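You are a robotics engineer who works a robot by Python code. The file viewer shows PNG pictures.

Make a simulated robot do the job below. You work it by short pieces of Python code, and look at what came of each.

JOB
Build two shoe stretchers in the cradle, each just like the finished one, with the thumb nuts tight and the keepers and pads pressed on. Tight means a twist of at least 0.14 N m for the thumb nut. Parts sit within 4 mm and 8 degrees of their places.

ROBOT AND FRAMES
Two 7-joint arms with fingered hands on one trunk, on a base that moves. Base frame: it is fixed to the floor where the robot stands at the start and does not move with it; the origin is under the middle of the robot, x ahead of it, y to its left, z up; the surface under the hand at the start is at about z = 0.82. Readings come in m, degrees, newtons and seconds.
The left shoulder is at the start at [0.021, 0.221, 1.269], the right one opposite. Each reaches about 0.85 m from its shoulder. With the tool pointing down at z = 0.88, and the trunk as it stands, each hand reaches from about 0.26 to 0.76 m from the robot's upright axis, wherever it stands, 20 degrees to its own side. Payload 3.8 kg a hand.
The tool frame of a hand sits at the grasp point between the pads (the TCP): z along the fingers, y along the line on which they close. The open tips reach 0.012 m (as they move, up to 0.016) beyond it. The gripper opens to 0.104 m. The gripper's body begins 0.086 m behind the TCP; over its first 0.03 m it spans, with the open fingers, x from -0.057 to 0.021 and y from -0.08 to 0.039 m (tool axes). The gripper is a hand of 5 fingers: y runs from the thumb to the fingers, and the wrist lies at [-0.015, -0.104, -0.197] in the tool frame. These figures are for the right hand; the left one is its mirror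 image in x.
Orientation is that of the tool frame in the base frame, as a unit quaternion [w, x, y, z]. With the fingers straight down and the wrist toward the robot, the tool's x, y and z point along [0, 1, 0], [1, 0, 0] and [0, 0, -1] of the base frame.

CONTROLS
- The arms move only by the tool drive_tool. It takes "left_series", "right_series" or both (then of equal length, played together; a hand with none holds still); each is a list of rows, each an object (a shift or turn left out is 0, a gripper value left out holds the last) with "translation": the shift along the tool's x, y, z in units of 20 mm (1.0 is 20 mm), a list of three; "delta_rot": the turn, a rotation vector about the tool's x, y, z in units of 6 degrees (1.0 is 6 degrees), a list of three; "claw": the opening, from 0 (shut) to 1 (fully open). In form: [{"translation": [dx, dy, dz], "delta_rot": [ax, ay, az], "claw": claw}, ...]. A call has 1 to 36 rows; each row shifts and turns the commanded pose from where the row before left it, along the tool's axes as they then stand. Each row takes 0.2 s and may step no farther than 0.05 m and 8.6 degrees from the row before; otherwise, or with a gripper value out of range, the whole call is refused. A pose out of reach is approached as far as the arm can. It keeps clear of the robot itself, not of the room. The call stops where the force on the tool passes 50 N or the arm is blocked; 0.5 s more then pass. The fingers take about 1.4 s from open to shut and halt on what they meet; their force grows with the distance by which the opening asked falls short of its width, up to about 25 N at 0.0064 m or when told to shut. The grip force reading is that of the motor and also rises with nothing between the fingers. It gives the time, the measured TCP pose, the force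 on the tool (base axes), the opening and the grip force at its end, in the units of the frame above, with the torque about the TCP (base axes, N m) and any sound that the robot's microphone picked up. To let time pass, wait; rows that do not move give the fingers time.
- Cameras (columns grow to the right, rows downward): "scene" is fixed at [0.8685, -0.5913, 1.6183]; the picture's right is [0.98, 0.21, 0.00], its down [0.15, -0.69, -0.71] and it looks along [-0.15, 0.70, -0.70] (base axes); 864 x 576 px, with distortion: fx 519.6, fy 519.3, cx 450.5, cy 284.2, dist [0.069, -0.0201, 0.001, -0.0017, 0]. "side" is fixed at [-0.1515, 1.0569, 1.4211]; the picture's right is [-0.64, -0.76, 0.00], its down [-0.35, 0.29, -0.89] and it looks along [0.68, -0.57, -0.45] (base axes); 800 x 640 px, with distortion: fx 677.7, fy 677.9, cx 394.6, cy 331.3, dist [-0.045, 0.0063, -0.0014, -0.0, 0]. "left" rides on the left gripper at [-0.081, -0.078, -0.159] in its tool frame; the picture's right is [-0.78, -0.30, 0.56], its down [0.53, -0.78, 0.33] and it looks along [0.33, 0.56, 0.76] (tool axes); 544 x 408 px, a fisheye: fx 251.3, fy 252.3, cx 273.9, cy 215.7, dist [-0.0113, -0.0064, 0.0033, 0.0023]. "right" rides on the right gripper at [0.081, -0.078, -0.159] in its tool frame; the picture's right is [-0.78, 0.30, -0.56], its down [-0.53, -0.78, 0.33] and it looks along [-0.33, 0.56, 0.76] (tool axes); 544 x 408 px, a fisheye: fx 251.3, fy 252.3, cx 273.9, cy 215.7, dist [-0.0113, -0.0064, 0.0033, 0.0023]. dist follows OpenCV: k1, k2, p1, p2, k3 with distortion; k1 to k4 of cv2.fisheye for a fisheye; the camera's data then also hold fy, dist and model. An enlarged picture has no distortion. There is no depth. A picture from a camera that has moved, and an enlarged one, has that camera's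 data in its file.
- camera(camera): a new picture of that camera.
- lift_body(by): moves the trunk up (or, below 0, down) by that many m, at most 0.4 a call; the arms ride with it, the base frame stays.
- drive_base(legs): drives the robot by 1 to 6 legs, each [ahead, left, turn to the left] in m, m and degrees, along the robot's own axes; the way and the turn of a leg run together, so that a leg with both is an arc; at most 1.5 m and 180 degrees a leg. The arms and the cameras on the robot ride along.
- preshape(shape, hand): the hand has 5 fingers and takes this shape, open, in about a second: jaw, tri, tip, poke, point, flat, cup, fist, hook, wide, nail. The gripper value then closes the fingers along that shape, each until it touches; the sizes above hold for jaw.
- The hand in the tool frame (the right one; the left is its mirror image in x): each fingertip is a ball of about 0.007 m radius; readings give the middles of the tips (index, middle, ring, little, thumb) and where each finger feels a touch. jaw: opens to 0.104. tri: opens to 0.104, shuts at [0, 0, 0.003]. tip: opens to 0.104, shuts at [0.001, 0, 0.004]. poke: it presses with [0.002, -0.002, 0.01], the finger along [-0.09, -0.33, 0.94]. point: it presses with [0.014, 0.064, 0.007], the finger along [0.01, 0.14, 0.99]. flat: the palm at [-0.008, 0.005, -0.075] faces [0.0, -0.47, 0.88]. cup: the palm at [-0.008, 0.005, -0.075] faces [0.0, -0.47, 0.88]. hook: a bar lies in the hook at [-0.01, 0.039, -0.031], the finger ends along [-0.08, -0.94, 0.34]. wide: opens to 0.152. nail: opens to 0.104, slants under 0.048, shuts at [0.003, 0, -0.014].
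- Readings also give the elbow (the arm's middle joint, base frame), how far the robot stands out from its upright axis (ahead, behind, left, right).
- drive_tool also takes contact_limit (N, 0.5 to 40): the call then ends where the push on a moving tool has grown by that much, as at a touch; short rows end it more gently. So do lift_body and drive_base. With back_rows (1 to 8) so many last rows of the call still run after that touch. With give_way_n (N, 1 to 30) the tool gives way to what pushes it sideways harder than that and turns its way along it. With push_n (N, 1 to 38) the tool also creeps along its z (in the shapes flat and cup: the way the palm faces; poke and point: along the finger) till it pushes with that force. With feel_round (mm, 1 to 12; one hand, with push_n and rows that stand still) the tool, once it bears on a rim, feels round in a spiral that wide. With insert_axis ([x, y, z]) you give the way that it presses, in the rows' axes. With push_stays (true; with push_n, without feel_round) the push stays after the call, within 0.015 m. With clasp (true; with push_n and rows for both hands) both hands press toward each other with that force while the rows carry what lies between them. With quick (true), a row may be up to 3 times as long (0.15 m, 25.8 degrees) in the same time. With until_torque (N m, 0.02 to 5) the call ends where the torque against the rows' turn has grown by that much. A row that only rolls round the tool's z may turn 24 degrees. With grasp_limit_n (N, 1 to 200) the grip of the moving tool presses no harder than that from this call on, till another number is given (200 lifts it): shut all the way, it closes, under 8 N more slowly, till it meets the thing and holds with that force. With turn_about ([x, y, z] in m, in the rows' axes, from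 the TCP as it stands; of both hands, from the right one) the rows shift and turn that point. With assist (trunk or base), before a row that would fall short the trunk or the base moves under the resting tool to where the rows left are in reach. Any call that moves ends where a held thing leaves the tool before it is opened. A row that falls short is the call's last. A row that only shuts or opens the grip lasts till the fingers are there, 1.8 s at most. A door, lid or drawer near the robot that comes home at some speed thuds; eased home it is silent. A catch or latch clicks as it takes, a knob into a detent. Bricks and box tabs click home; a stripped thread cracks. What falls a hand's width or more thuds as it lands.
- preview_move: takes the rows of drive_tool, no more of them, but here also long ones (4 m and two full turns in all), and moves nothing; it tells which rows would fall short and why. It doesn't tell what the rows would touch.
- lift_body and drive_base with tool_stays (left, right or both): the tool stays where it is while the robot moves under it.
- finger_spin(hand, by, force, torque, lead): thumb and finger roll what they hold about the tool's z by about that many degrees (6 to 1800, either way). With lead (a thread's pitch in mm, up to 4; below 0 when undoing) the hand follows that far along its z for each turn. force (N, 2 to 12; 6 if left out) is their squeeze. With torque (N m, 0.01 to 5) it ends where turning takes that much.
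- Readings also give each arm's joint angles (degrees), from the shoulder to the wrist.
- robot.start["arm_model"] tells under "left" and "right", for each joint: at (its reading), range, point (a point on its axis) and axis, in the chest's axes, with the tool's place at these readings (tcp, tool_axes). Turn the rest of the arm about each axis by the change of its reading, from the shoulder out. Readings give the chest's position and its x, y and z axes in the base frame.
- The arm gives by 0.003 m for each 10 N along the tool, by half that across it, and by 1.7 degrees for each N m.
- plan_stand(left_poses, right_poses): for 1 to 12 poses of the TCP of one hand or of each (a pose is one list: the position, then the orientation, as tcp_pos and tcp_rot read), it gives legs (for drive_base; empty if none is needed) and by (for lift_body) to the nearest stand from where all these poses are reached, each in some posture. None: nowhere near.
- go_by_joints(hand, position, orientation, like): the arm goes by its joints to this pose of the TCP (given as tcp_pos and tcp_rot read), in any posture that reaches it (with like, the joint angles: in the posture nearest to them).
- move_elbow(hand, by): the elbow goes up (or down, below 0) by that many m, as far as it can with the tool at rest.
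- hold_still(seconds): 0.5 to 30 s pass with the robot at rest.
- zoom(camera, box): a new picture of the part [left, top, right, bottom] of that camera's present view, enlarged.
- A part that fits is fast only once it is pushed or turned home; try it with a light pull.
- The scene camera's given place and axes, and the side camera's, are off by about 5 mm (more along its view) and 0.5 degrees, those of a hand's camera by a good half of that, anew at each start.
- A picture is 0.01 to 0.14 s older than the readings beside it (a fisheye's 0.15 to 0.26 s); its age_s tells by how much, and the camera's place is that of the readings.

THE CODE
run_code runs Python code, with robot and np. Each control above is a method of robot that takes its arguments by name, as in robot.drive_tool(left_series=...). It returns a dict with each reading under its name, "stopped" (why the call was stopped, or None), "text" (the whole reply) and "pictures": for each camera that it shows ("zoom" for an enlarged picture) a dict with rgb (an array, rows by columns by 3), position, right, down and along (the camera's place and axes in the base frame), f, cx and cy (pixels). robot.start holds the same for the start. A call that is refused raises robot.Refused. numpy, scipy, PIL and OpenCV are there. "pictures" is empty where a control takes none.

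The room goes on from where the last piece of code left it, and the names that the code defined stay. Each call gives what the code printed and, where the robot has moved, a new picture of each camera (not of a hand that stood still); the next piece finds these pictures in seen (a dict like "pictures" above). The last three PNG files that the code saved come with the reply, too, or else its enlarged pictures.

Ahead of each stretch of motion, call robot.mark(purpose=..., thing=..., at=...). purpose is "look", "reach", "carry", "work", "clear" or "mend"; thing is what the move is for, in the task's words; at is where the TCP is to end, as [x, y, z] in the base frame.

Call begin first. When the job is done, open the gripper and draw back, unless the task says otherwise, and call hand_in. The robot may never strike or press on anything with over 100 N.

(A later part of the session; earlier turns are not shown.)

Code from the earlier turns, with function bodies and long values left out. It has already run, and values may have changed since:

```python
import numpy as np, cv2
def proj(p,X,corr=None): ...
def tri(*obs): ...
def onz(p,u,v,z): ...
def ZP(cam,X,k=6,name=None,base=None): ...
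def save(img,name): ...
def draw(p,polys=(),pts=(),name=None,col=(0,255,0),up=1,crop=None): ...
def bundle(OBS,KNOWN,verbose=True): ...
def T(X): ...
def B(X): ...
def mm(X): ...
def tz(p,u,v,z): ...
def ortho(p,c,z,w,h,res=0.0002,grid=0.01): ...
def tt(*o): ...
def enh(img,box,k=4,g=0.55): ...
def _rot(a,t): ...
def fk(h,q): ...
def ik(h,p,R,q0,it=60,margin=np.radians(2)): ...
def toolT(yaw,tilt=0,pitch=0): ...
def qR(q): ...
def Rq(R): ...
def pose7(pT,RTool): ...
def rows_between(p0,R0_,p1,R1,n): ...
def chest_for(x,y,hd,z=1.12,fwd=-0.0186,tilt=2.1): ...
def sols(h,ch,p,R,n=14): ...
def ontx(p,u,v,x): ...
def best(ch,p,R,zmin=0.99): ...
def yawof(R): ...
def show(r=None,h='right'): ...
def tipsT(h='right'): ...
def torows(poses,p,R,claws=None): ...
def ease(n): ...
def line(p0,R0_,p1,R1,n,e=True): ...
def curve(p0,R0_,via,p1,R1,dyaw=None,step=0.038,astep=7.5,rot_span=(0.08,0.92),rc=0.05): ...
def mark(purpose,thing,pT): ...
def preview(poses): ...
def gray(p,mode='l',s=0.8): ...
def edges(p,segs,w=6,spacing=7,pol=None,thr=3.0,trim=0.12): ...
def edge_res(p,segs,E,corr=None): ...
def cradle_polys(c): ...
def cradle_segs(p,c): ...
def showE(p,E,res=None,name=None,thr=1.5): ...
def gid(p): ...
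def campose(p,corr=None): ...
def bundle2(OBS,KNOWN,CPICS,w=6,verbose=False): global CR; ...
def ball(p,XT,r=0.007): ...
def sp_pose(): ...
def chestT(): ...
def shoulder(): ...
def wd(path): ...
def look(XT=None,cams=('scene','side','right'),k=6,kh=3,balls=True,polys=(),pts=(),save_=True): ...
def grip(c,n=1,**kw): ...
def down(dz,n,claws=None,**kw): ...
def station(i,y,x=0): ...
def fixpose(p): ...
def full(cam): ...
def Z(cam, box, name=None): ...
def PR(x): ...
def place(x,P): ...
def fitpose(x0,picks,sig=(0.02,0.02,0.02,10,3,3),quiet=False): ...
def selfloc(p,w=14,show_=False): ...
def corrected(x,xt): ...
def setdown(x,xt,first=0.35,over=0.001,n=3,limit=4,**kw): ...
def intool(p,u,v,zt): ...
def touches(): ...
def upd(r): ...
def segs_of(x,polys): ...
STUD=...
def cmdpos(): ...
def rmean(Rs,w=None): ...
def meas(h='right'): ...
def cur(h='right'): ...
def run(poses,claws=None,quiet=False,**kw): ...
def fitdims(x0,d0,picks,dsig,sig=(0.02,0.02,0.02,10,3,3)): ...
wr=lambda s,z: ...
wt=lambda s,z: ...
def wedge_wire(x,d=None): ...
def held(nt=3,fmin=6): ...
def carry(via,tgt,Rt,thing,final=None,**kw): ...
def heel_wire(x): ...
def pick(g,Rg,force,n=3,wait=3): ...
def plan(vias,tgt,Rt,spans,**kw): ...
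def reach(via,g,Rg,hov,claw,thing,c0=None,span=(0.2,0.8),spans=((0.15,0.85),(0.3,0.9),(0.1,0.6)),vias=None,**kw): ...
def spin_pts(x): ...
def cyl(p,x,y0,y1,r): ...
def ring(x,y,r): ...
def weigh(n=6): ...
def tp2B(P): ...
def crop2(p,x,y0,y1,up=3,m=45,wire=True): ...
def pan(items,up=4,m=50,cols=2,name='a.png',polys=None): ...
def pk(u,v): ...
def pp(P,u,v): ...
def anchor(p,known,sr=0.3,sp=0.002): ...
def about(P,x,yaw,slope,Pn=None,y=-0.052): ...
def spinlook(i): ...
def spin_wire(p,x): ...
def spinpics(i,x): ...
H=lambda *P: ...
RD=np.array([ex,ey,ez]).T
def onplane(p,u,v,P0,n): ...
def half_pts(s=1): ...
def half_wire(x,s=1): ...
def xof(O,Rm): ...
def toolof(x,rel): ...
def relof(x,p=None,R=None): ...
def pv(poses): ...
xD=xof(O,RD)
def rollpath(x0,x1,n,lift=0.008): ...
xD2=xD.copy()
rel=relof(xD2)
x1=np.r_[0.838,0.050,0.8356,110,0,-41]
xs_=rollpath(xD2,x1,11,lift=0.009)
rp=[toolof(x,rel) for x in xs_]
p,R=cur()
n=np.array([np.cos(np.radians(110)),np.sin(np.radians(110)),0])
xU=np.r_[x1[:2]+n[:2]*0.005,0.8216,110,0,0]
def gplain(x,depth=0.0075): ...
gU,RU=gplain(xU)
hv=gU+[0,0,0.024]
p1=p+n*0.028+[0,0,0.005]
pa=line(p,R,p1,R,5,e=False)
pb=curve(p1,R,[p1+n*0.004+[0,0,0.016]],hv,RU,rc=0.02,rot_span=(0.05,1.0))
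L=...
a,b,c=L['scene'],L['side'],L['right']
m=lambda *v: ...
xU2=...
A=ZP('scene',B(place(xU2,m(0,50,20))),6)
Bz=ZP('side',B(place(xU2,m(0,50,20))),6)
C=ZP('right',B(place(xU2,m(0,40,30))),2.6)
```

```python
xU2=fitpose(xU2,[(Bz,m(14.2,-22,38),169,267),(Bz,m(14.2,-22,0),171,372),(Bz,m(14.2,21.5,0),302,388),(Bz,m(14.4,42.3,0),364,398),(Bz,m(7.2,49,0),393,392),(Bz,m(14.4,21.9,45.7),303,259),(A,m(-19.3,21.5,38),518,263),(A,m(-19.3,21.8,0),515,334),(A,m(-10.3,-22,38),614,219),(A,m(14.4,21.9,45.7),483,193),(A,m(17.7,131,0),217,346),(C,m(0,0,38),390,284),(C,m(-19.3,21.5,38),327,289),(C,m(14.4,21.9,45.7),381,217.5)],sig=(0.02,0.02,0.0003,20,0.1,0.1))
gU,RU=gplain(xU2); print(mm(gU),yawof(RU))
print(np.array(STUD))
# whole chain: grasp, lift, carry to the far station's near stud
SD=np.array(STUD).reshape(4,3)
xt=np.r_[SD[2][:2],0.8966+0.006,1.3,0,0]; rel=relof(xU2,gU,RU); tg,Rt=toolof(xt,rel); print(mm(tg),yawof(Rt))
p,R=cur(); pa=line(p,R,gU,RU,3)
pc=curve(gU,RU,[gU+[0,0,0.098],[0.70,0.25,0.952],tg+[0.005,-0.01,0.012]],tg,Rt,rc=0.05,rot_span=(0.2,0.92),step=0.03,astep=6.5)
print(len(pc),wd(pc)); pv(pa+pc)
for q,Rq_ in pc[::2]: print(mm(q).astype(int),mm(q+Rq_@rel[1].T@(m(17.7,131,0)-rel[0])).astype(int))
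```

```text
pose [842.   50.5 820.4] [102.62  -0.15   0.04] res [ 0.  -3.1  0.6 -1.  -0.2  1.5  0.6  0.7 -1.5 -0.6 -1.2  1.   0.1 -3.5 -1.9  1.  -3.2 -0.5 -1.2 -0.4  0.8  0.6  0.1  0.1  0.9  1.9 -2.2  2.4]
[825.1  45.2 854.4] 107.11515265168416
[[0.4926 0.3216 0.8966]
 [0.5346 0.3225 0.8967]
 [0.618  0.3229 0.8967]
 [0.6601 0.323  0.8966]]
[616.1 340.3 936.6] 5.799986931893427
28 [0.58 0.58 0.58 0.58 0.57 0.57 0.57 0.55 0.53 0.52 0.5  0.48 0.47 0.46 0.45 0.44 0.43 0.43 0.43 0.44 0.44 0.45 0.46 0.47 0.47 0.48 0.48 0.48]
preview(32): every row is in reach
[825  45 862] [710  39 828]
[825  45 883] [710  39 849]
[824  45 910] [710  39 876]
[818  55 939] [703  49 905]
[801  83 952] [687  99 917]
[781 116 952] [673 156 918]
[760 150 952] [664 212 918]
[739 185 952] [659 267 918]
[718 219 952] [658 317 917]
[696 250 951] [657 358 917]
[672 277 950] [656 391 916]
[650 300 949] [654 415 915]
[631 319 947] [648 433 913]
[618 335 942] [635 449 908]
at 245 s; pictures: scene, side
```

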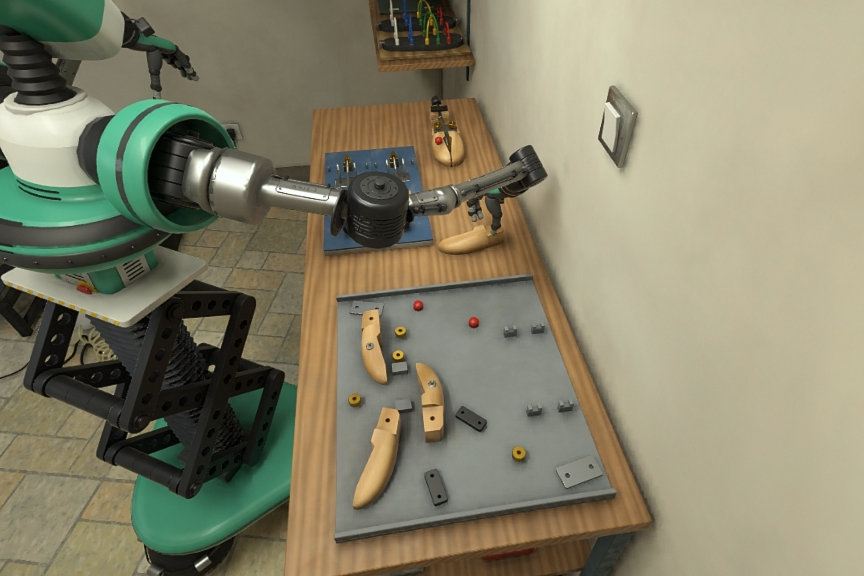

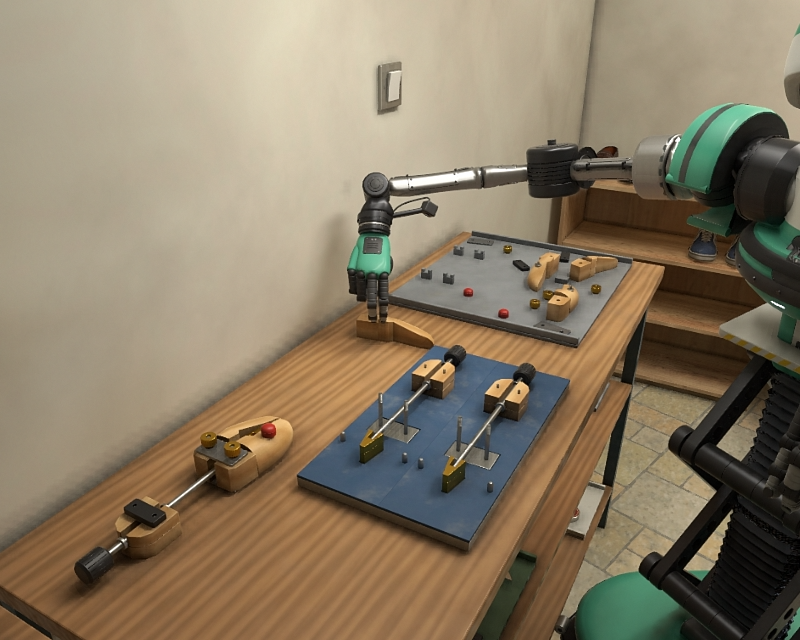

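```python
gU,RU=gplain(xU2,0.007); p,R=cur(); mark('reach','toe half',gU)
pa=line(p,R,gU+[0,0,0.012],RU,2)+line(gU+[0,0,0.012],RU,gU,RU,2)
r=run(pa,quiet=True); r=grip(0,n=4,grasp_limit_n=18)
def halflook(x,s=1,k=6):
    A=ZP('scene',B(place(x,m(0,45,20))),k); Bz=ZP('side',B(place(x,m(0,45,20))),k); C=ZP('right',B(place(x,m(0,35,30))),2.6)
    draw(A,half_wire(x,s),name='a.png'); draw(Bz,half_wire(x,s),name='b.png'); draw(C,half_wire(x,s),name='c.png',up=1.6); return A,Bz,C
A,Bz,C=halflook(xU2)
```

```text
t 247.9 stop: None | tcp [825.3  45.3 854. ] yaw 107.2 lean [ 0. -0.] F [ 0.3 -0.4  1.1] M [-0.01 -0.01 -0.06] w 0.0267 g 17.4
   q [49.0, 74.9, -48.7, 52.4, 121.8, -72.5, -84.7] elbow [ 0.584 -0.196  1.115] chest z 1.1778
   > right_mean force: [-0.07, 0.06, 0.36]
   > right_touch: [[0.0098, 0.0159, 0.0039], [-0.0085, 0.015, 0.0036], -, -, [0.0001, -0.0187, 0.0031]]
   > right joints allow a turn about the tool's z of: [50.0, -20.0]
at 248 s; pictures: scene, right, side, a.png, b.png, c.png
```

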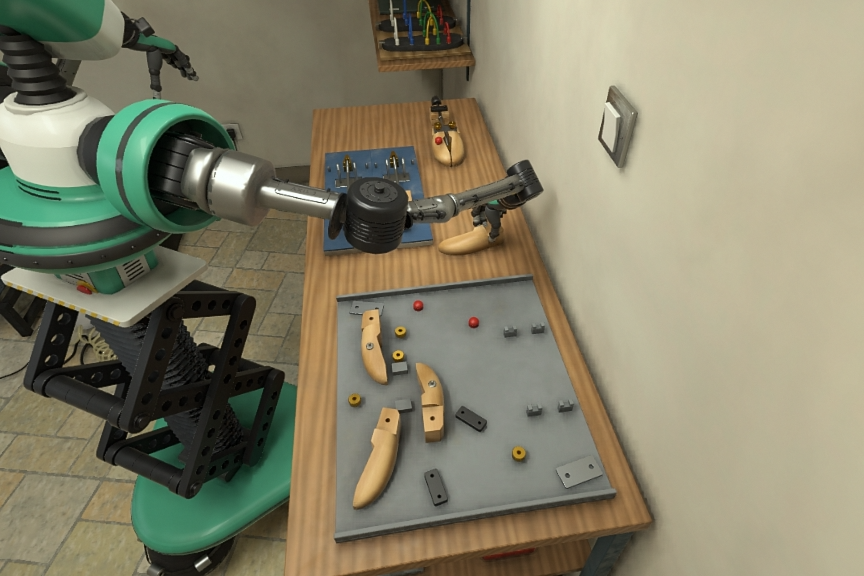

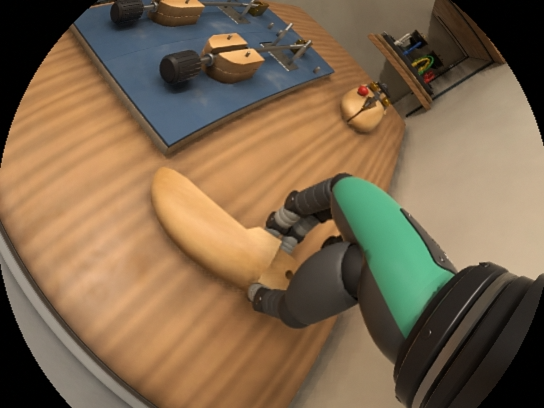

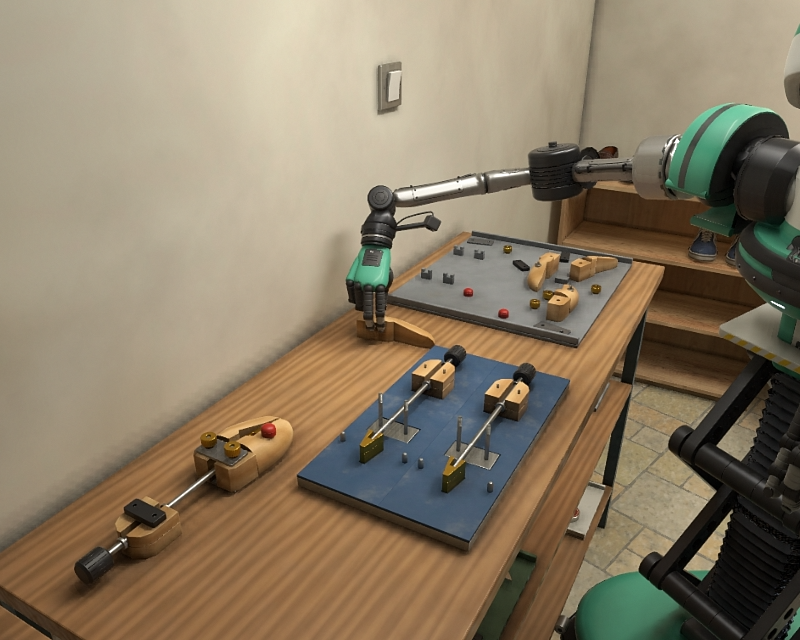

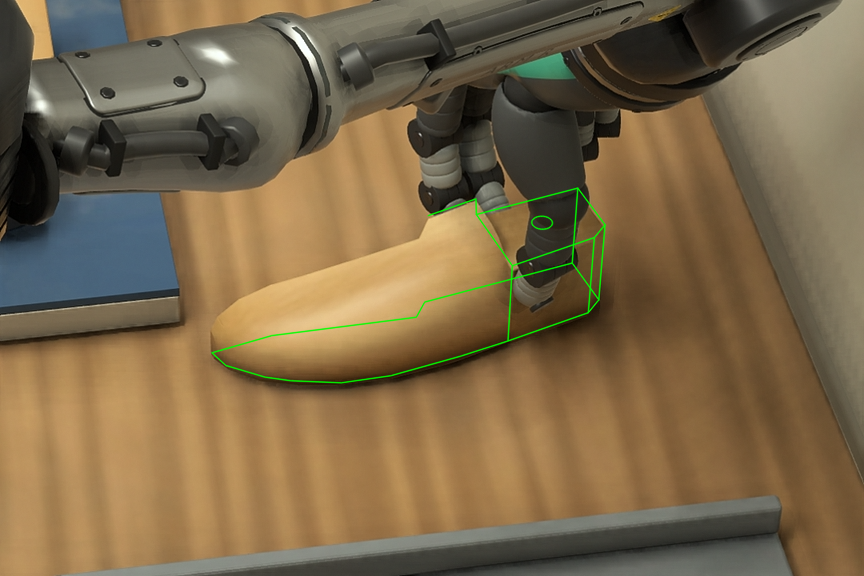

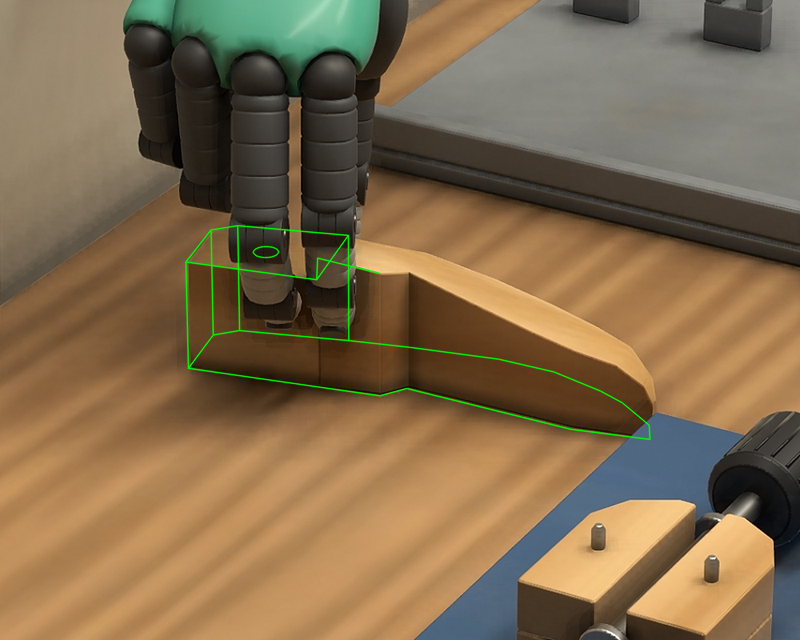

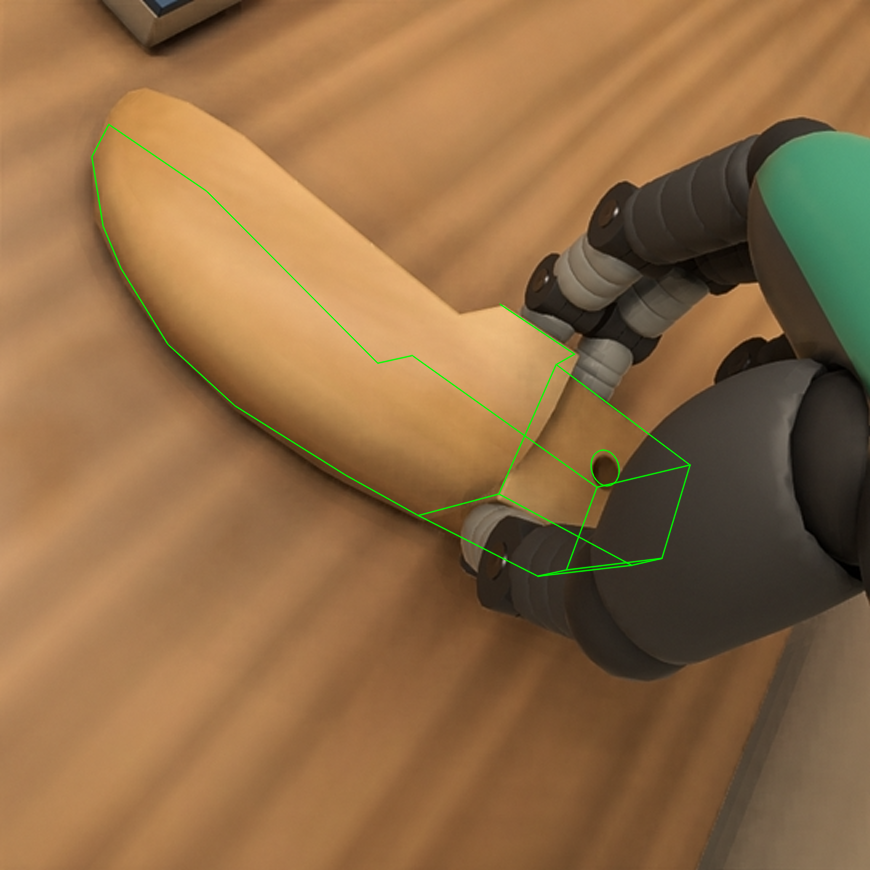

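```python
xg=xU2.copy(); xg[:2]+=[0.0002,-0.0007]; rel=relof(xg); tg,Rt=toolof(xt,rel)
p,R=cur(); pc=curve(p,R,[p+[0,0,0.098],[0.70,0.25,0.952],tg+[0.005,-0.01,0.012]],tg,Rt,rc=0.05,rot_span=(0.2,0.92),step=0.032,astep=6.8)
if pv(pc):
    mark('carry','toe half',tg-[0,0,0.062]); r=run(pc+[pc[-1]]*2)
    A,Bz,C=halflook(xt)
```

```text
preview(28): every row is in reach
t 254.2 stop: None | tcp [616.8 340.2 935.8] yaw 5.7 lean [-0.   0.1] F [ 0.1  0.4 -1.1] M [-0.03 -0.01  0.  ] w 0.0266 g 18.1
   q [69.4, 36.9, -59.9, 89.0, 30.2, -103.5, 88.3] elbow [ 0.555 -0.007  1.078] chest z 1.18
   > right_mean force: [-0.11, 0.29, -1.25]
   > right_touch: [[0.0093, 0.0154, 0.004], [-0.0078, 0.015, 0.0035], -, -, [0.0008, -0.0188, 0.0026]]
   > right joints allow a turn about the tool's z of: [80.0, -160.0]
at 254 s; pictures: scene, right, side, a.png, b.png, c.png
```

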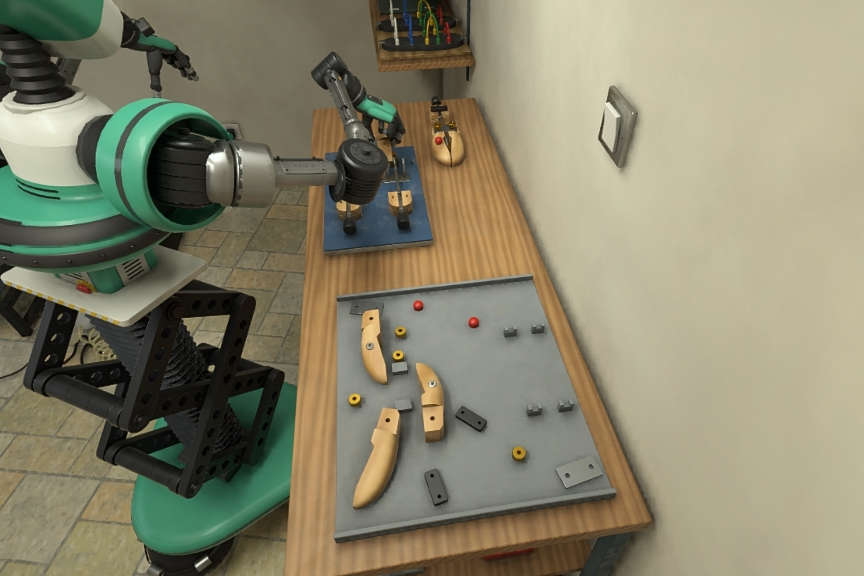

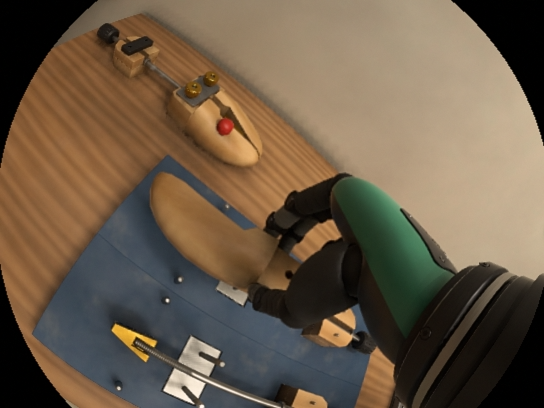

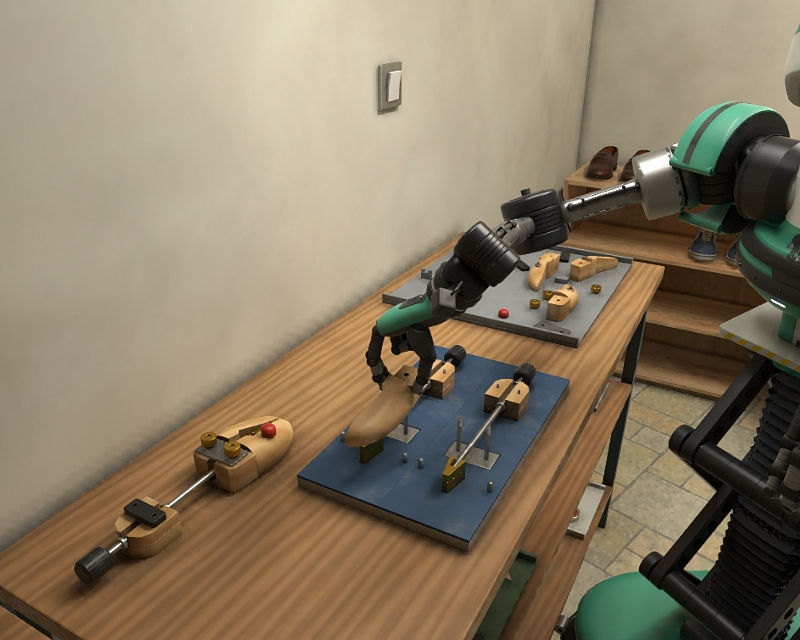

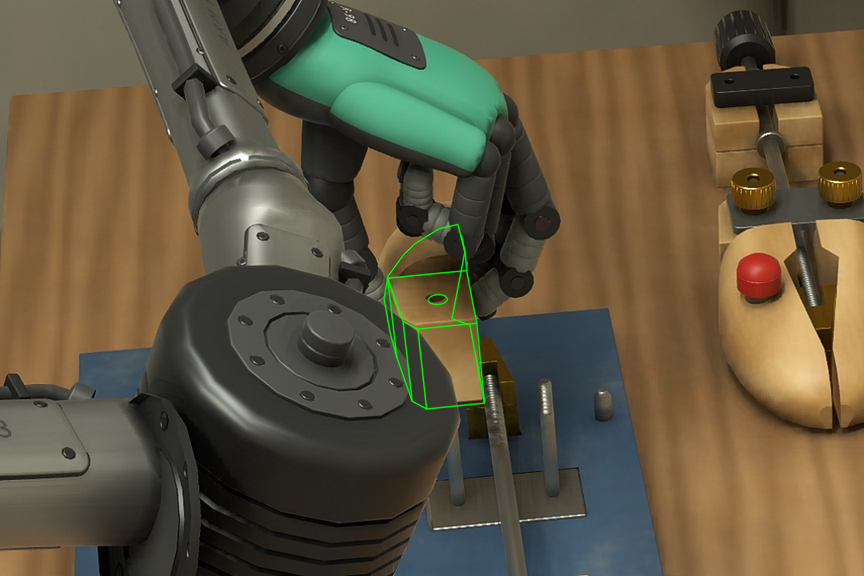

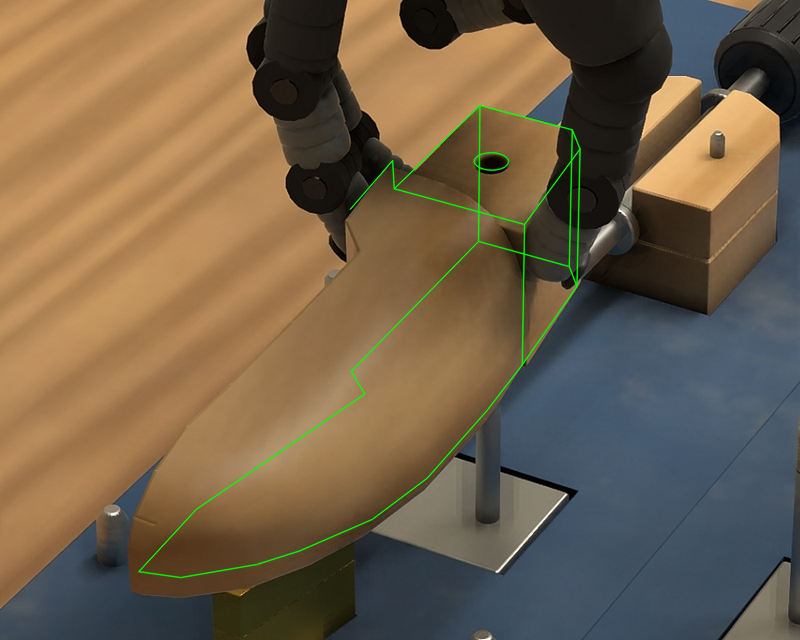

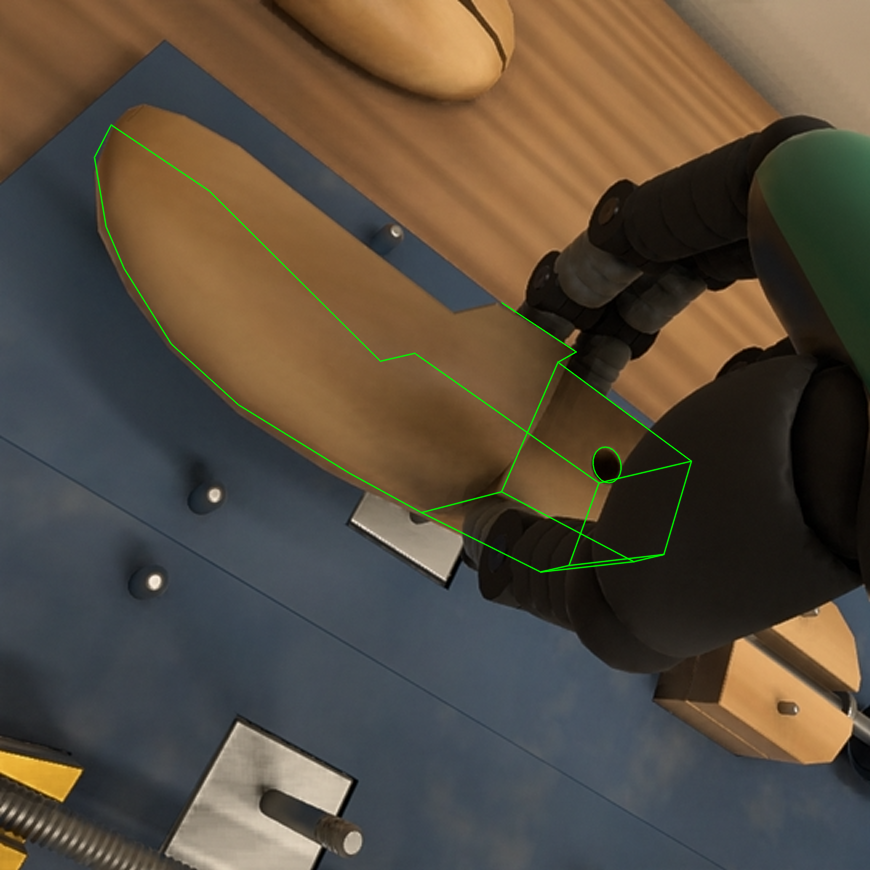

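```python
pan([(A,place(xt,m(0,-15,24))),(Bz,place(xt,m(0,0,38))),(Bz,place(xt,m(12,122,3))),(C,place(xt,m(0,15,38)))],up=4,m=72,cols=2)
```

```text
at 254 s; pictures: a.png
```

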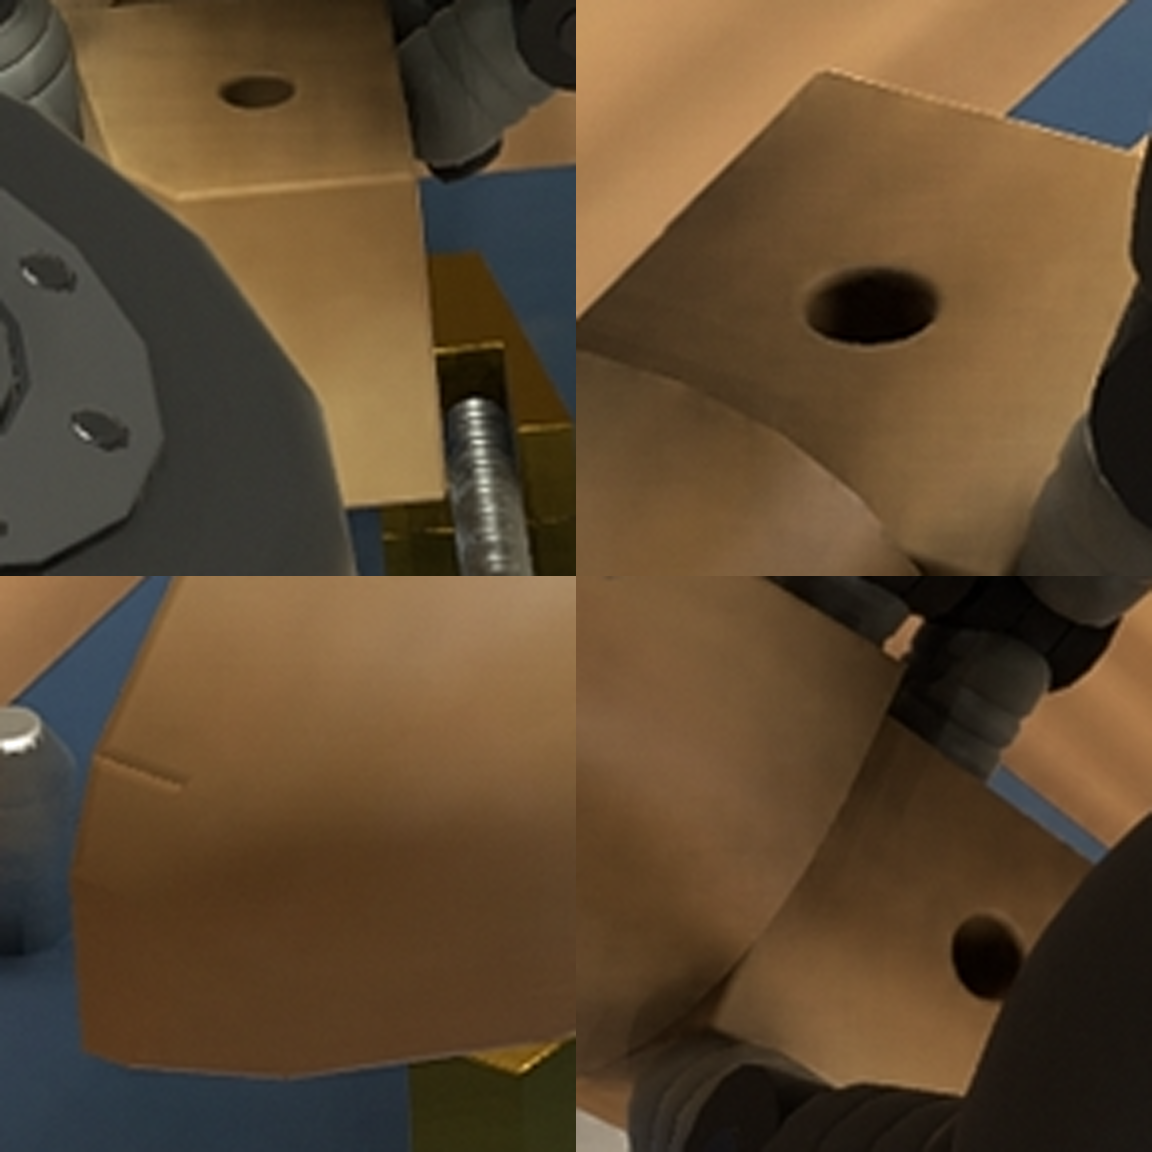

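```python
pk_=[pp(m(0,0,38),257,92),pp(m(14.2,-22,38),418,178),pp(m(-10.3,-22,38),177,197),pp(m(14.2,-22,0),445,500),pp(m(0,0,38),872,305),pp(m(14.2,-22,38),824,69),pp(m(17.7,131,0),86,1050)]
xh=fitpose(xt,pk_,sig=(0.02,0.02,0.02,10,10,10))
print('mouth - stud',mm(xh[:3]-SD[2]),'toe',mm(place(xh,m(17.7,131,0))),'hand hole',proj(C,B(place(xh,m(0,0,38)))),pk(987,956)[1:])
print(np.round(relof(xh)[0]*1000,1))
pan([(A,SD[2]-[0,0,0.035]),(Bz,SD[2]-[0,0,0.04])],up=4,m=60,polys=[B(np.array([s+[dx,0,0],s+[dx,0,-0.0563]])) for s in SD[2:] for dx in(-0.003,0.003)])
```

```text
pose [617.7 322.7 902.7] [ 0.19 -2.78 -0.5 ] res [ 0.8 -0.5 -1.7 -0.5 -0.5  0.4  0.3  1.1 -1.9  0.7  0.7 -0.6  0.6 -0.4]
mouth - stud [-0.2 -0.2  5.9] toe [635.  453.6 896.5] hand hole [375.2061 288.8708] (378.375, 290.625)
[-0.6 15.9 34. ]
at 254 s; pictures: a.png
```

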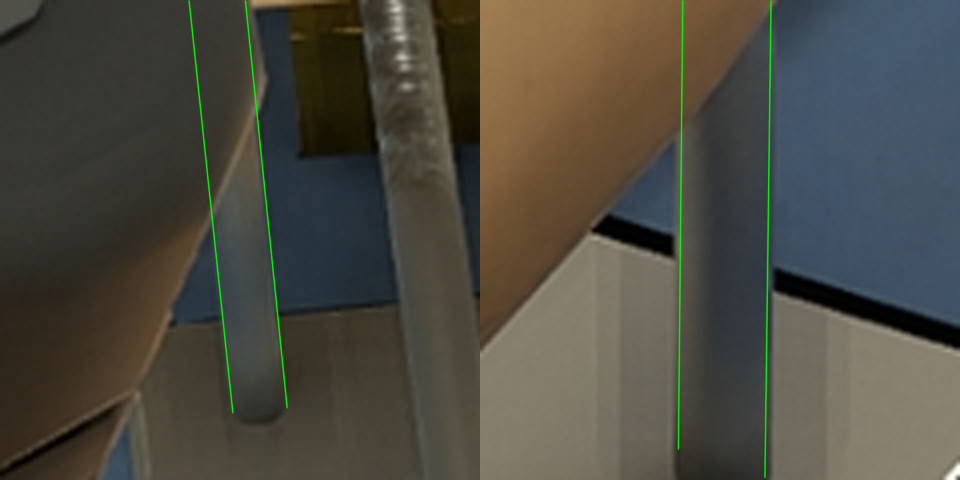

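```python
def slide(xh,stud,yaw,zend,limit=4,n=7):
    x1=np.r_[stud[:2],stud[2]+0.002,yaw,0.2,0]; x2=np.r_[stud[:2],zend,yaw,0.2,0]
    a=corrected(xh,x1); b=corrected(xh,x2); pa=[a]+line(*a,*b,n,e=False)
    if not pv(pa): return None
    r=run(pa,contact_limit=limit); print('  sole at %.1f'%(1000*(meas()[0][2]-b[0][2]+zend)),'xy off',mm(meas()[0][:2]-b[0][:2])); return x2
x2=slide(xh,SD[2]+[-0.0001,0,0],1.6,0.8400)
A,Bz,C=halflook(x2)
```

```text
preview(9): every row is in reach
t 256.0 stop: stopped in row 5 (right hand): the force on the tool changed by as much as was asked; the commanded pose now lies on the row's line, as far along as the tool got | tcp [617.2 339.1 914.2] yaw 7.2 lean [0.2 3.1] F [ 1.4  0.4 -2. ] M [-0.01 -0.03  0.  ] w 0.0266 g 17.9
   q [66.2, 39.4, -60.1, 91.5, 29.9, -98.2, 90.3] elbow [ 0.561 -0.024  1.068] chest z 1.1803
   > right_touch: [[0.0097, 0.0163, 0.0042], [-0.0077, 0.0156, 0.0039], -, -, [0.0009, -0.0189, 0.0039]]
   > right joints allow a turn about the tool's z of: [90.0, -170.0]
   > stopped in row 5 (right hand): the force on the tool changed by as much as was asked; the commanded pose now lies on the row's line, as far along as the tool got
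  sole at 880.2 xy off [0.4 0.5]
at 256 s; pictures: scene, right, side, a.png, b.png, c.png
```

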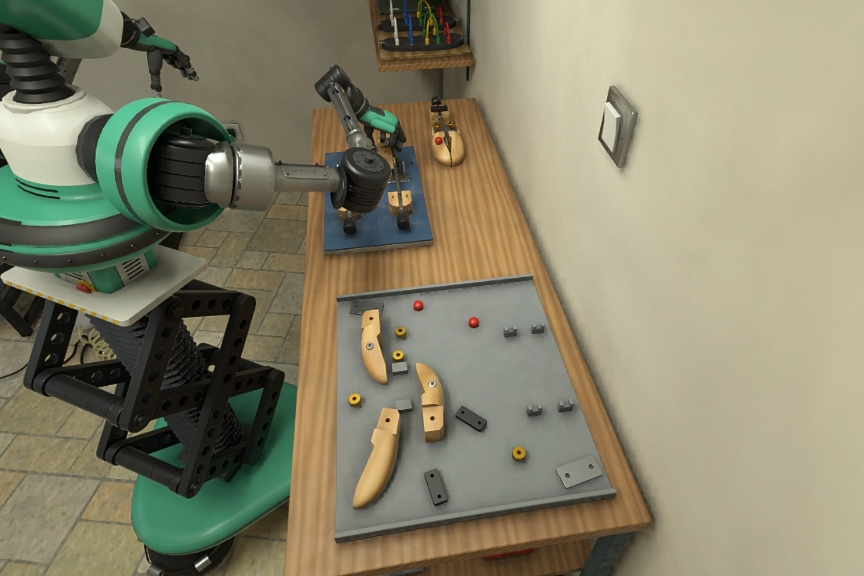

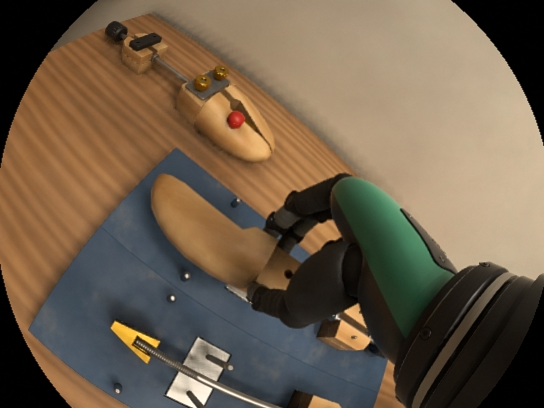

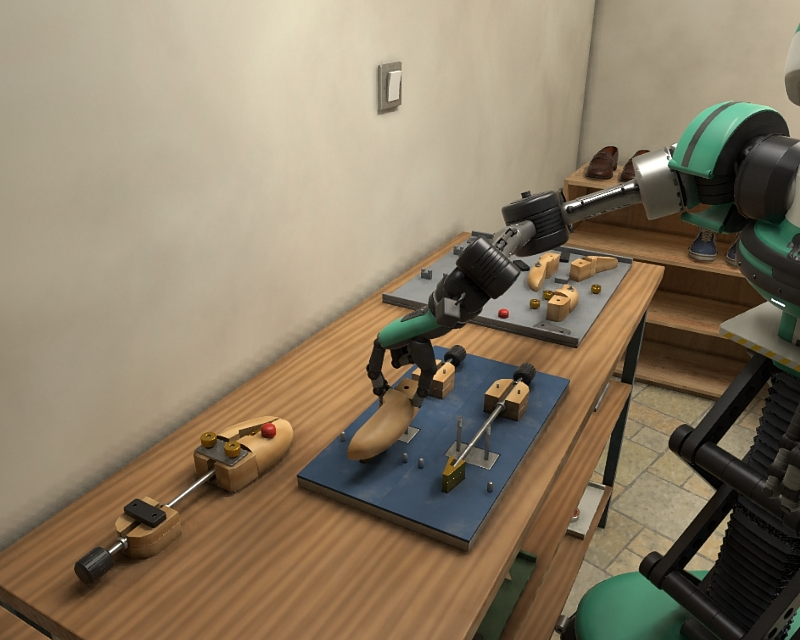

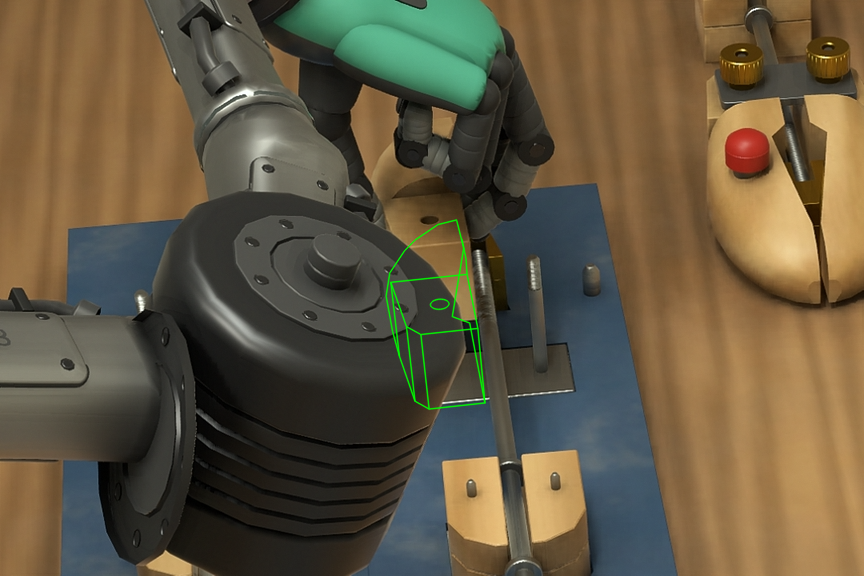

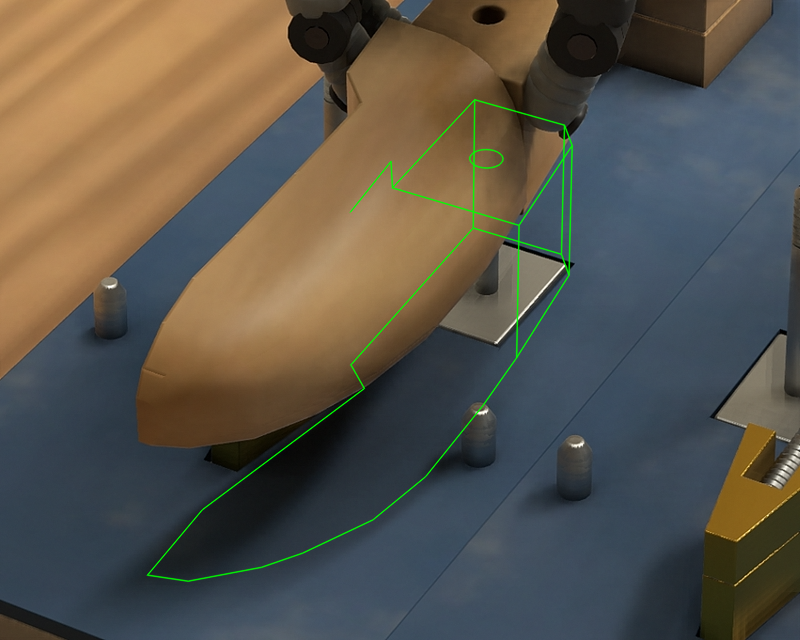

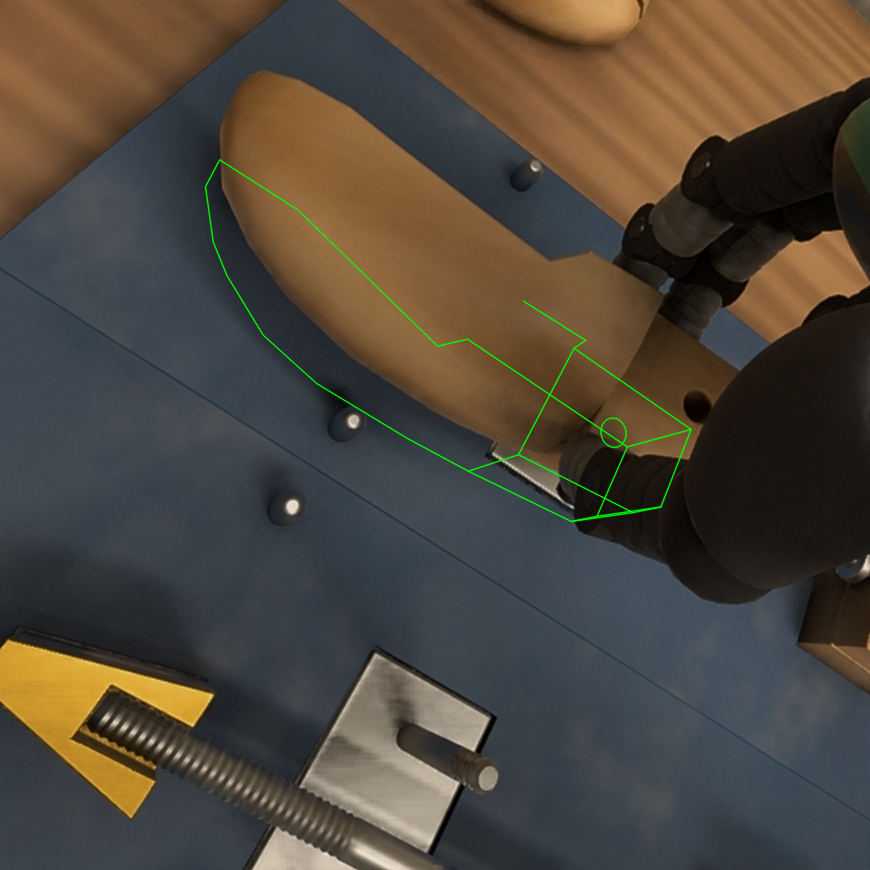

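```python
xe=x2.copy(); xe[2]=0.8802
A=ZP('scene',B(place(xe,m(0,45,20))),6); Bz=ZP('side',B(place(xe,m(0,45,20))),6)
pan([(A,place(xe,m(0,-15,24))),(Bz,place(xe,m(0,0,38))),(Bz,place(xe,m(12,122,3))),(A,place(xe,m(30,10,-10)))],up=4,m=72,cols=2,polys=half_wire(xe))
```

```text
at 256 s; pictures: a.png
```

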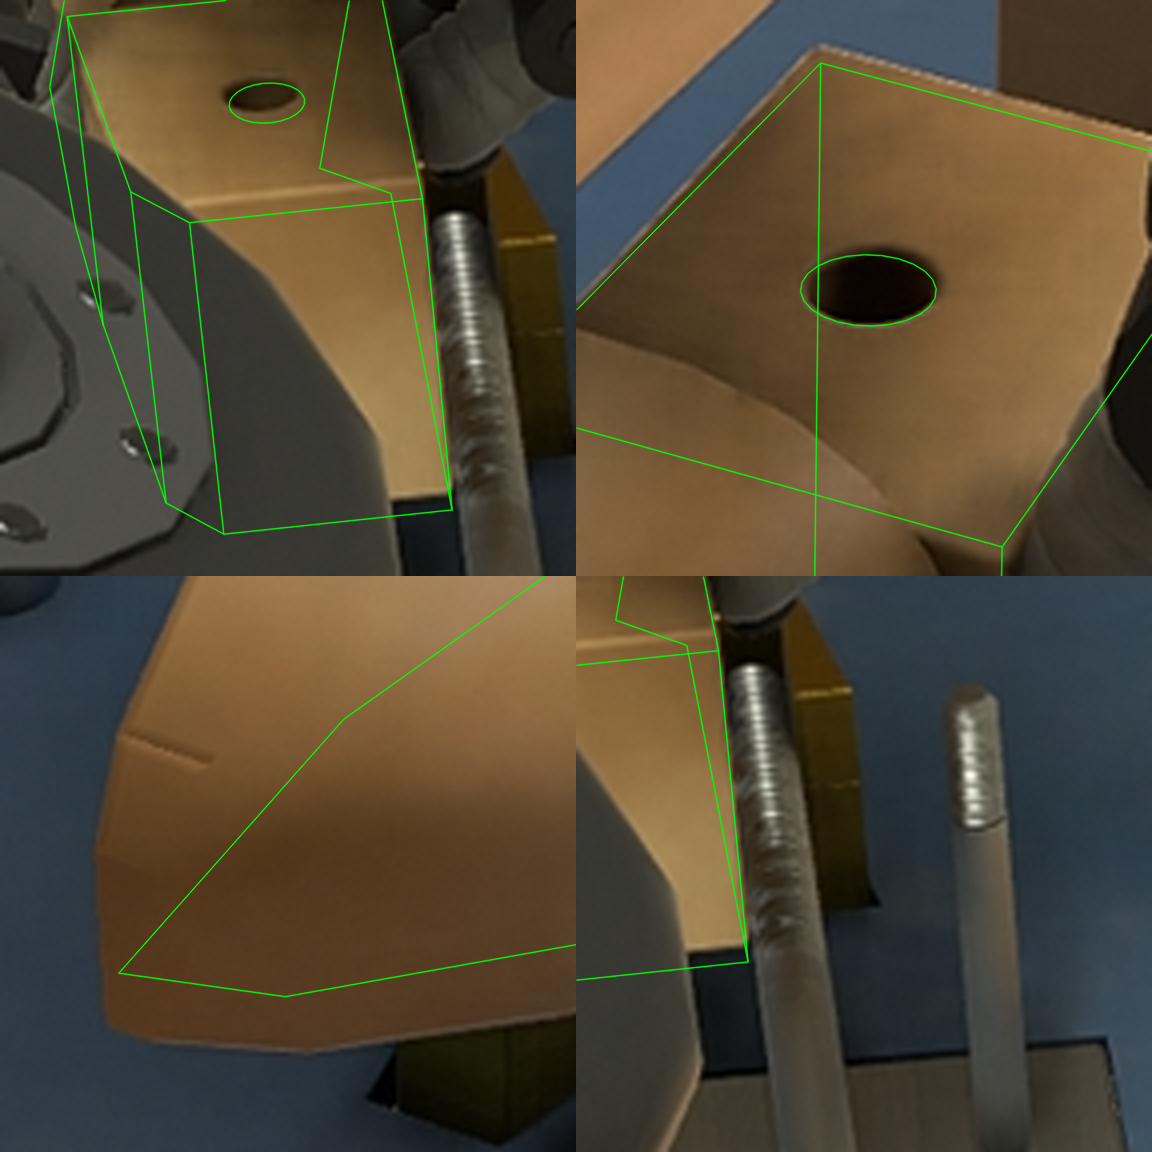

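```python
pk_=[pp(m(0,0,38),260,97),pp(m(14.2,-22,38),421,180),pp(m(14.2,-22,0),449,493),pp(m(0,0,38),873,285),pp(m(14.2,-22,38),819,44),pp(m(17.7,131,0),107,1027)]
xh=fitpose(xe,pk_,sig=(0.02,0.02,0.02,10,10,10))
print('mouth - stud',mm(xh[:3]-SD[2]),'toe',mm(place(xh,m(17.7,131,0))))
print(np.round(relof(xh)[0]*1000,1))
# the other stud of this plate, to see whether the plate has moved
pan([(A,SD[3]-[0,0,0.012]),(A,SD[3]-[0,0,0.05]),(Bz,SD[2]-[0,0,0.05]),(ZP('side',B(SD[1]),6),SD[1]-[0,0,0.01])],up=5,m=50,polys=[B(np.array([s+[dx,0,0],s+[dx,0,-0.0563]])) for s in SD for dx in(-0.003,0.003)])
```

```text
pose [618.2 322.  880.9] [ 1.1  -2.38 -0.95] res [ 0.5 -1.  -1.5 -0.3  0.7  1.4 -1.6  0.6  0.9 -0.3  0.5 -0.3]
mouth - stud [  0.2  -0.9 -15.8] toe [633.4 453.2 875.8]
[-0.1 15.8 33.9]
at 256 s; pictures: a.png
```

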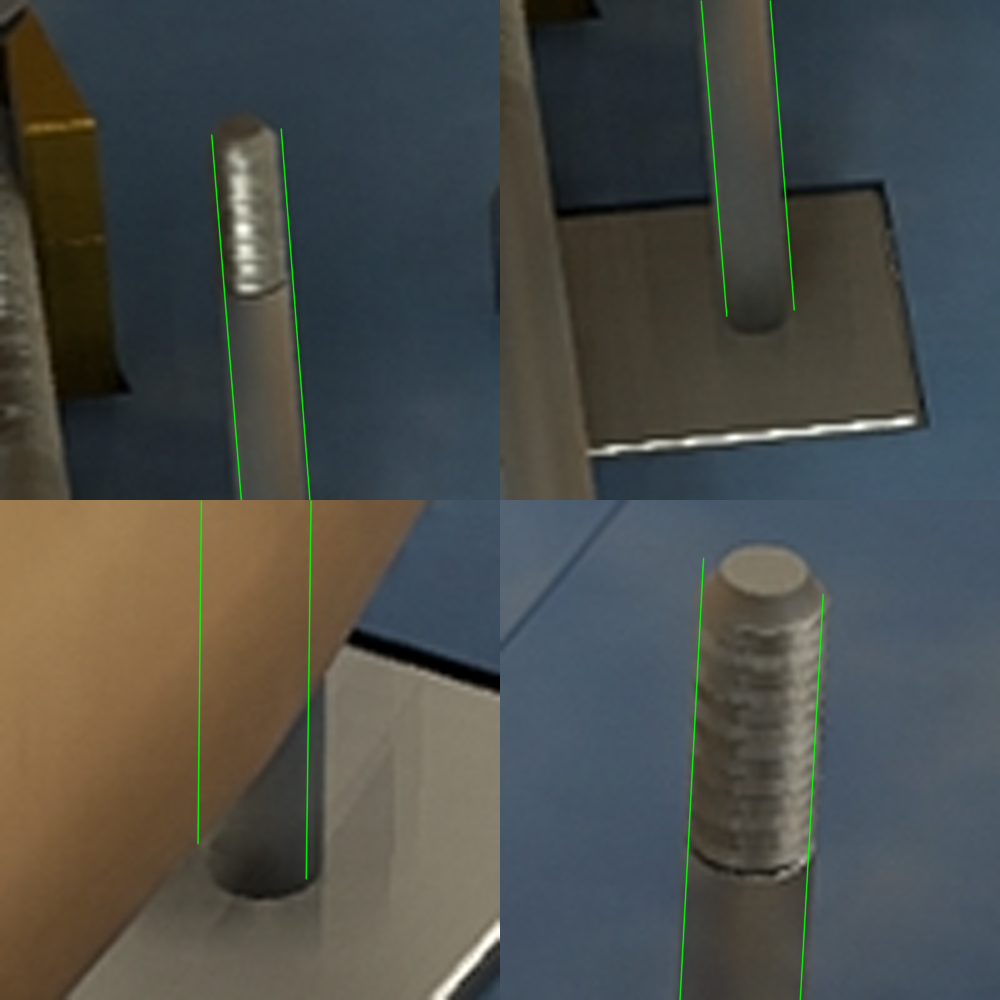

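```python
def slide2(xh,xy,yaw,zend,limit=3,n=5,up=0.0006,tilt=0.3,**kw):
    x1=np.r_[xy,xh[2]+up,yaw,tilt,0]; x2=np.r_[xy,zend,yaw,tilt,0]
    a=corrected(xh,x1); b=corrected(xh,x2); pa=line(*a,*b,n,e=False)
    if not pv([a]+pa): return None
    r=run([a,a],quiet=True,**kw)
    r=run(pa,contact_limit=limit); z=meas()[0][2]-b[0][2]+zend; print('  sole at %.1f'%(1000*z),'xy off',mm(meas()[0][:2]-b[0][:2])); x2[2]=z; return x2
x2=slide2(xh,[0.6174,0.3230],1.5,0.8400,grasp_limit_n=24)
def halfpan(xe,s=1):
    A=ZP('scene',B(place(xe,m(0,45,20))),6); Bz=ZP('side',B(place(xe,m(0,45,20))),6)
    draw(Bz,half_wire(xe,s),name='b.png'); draw(A,half_wire(xe,s),name='c.png')
    pan([(A,place(xe,m(0,-15,24))),(Bz,place(xe,m(0,0,38))),(Bz,place(xe,m(12*s,122,3)))],up=3,m=72,cols=3); return A,Bz
A,Bz=halfpan(x2)
```

```text
preview(7): every row is in reach
t 259.3 stop: stopped in row 5 (right hand): the force on the tool changed by as much as was asked; the commanded pose now lies on the row's line, as far along as the tool got | tcp [617.2 339.7 876.8] yaw 7.6 lean [0.8 5.9] F [ 0.2 -0.2 -0.6] M [-0.04 -0.02 -0.03] w 0.0247 g 24.1
   q [61.2, 40.6, -59.9, 91.7, 27.5, -91.9, 93.0] elbow [ 0.56  -0.036  1.052] chest z 1.1803
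   > right_touch: [[0.0102, 0.0172, 0.0046], [-0.0077, 0.0152, 0.0032], -, -, [0.0008, -0.0192, 0.0028]]
   > right joints allow a turn about the tool's z of: [90.0, -160.0]
   > stopped in row 5 (right hand): the force on the tool changed by as much as was asked; the commanded pose now lies on the row's line, as far along as the tool got
  sole at 842.8 xy off [0.3 1.1]
at 260 s; pictures: scene, right, side, b.png, c.png, a.png
```

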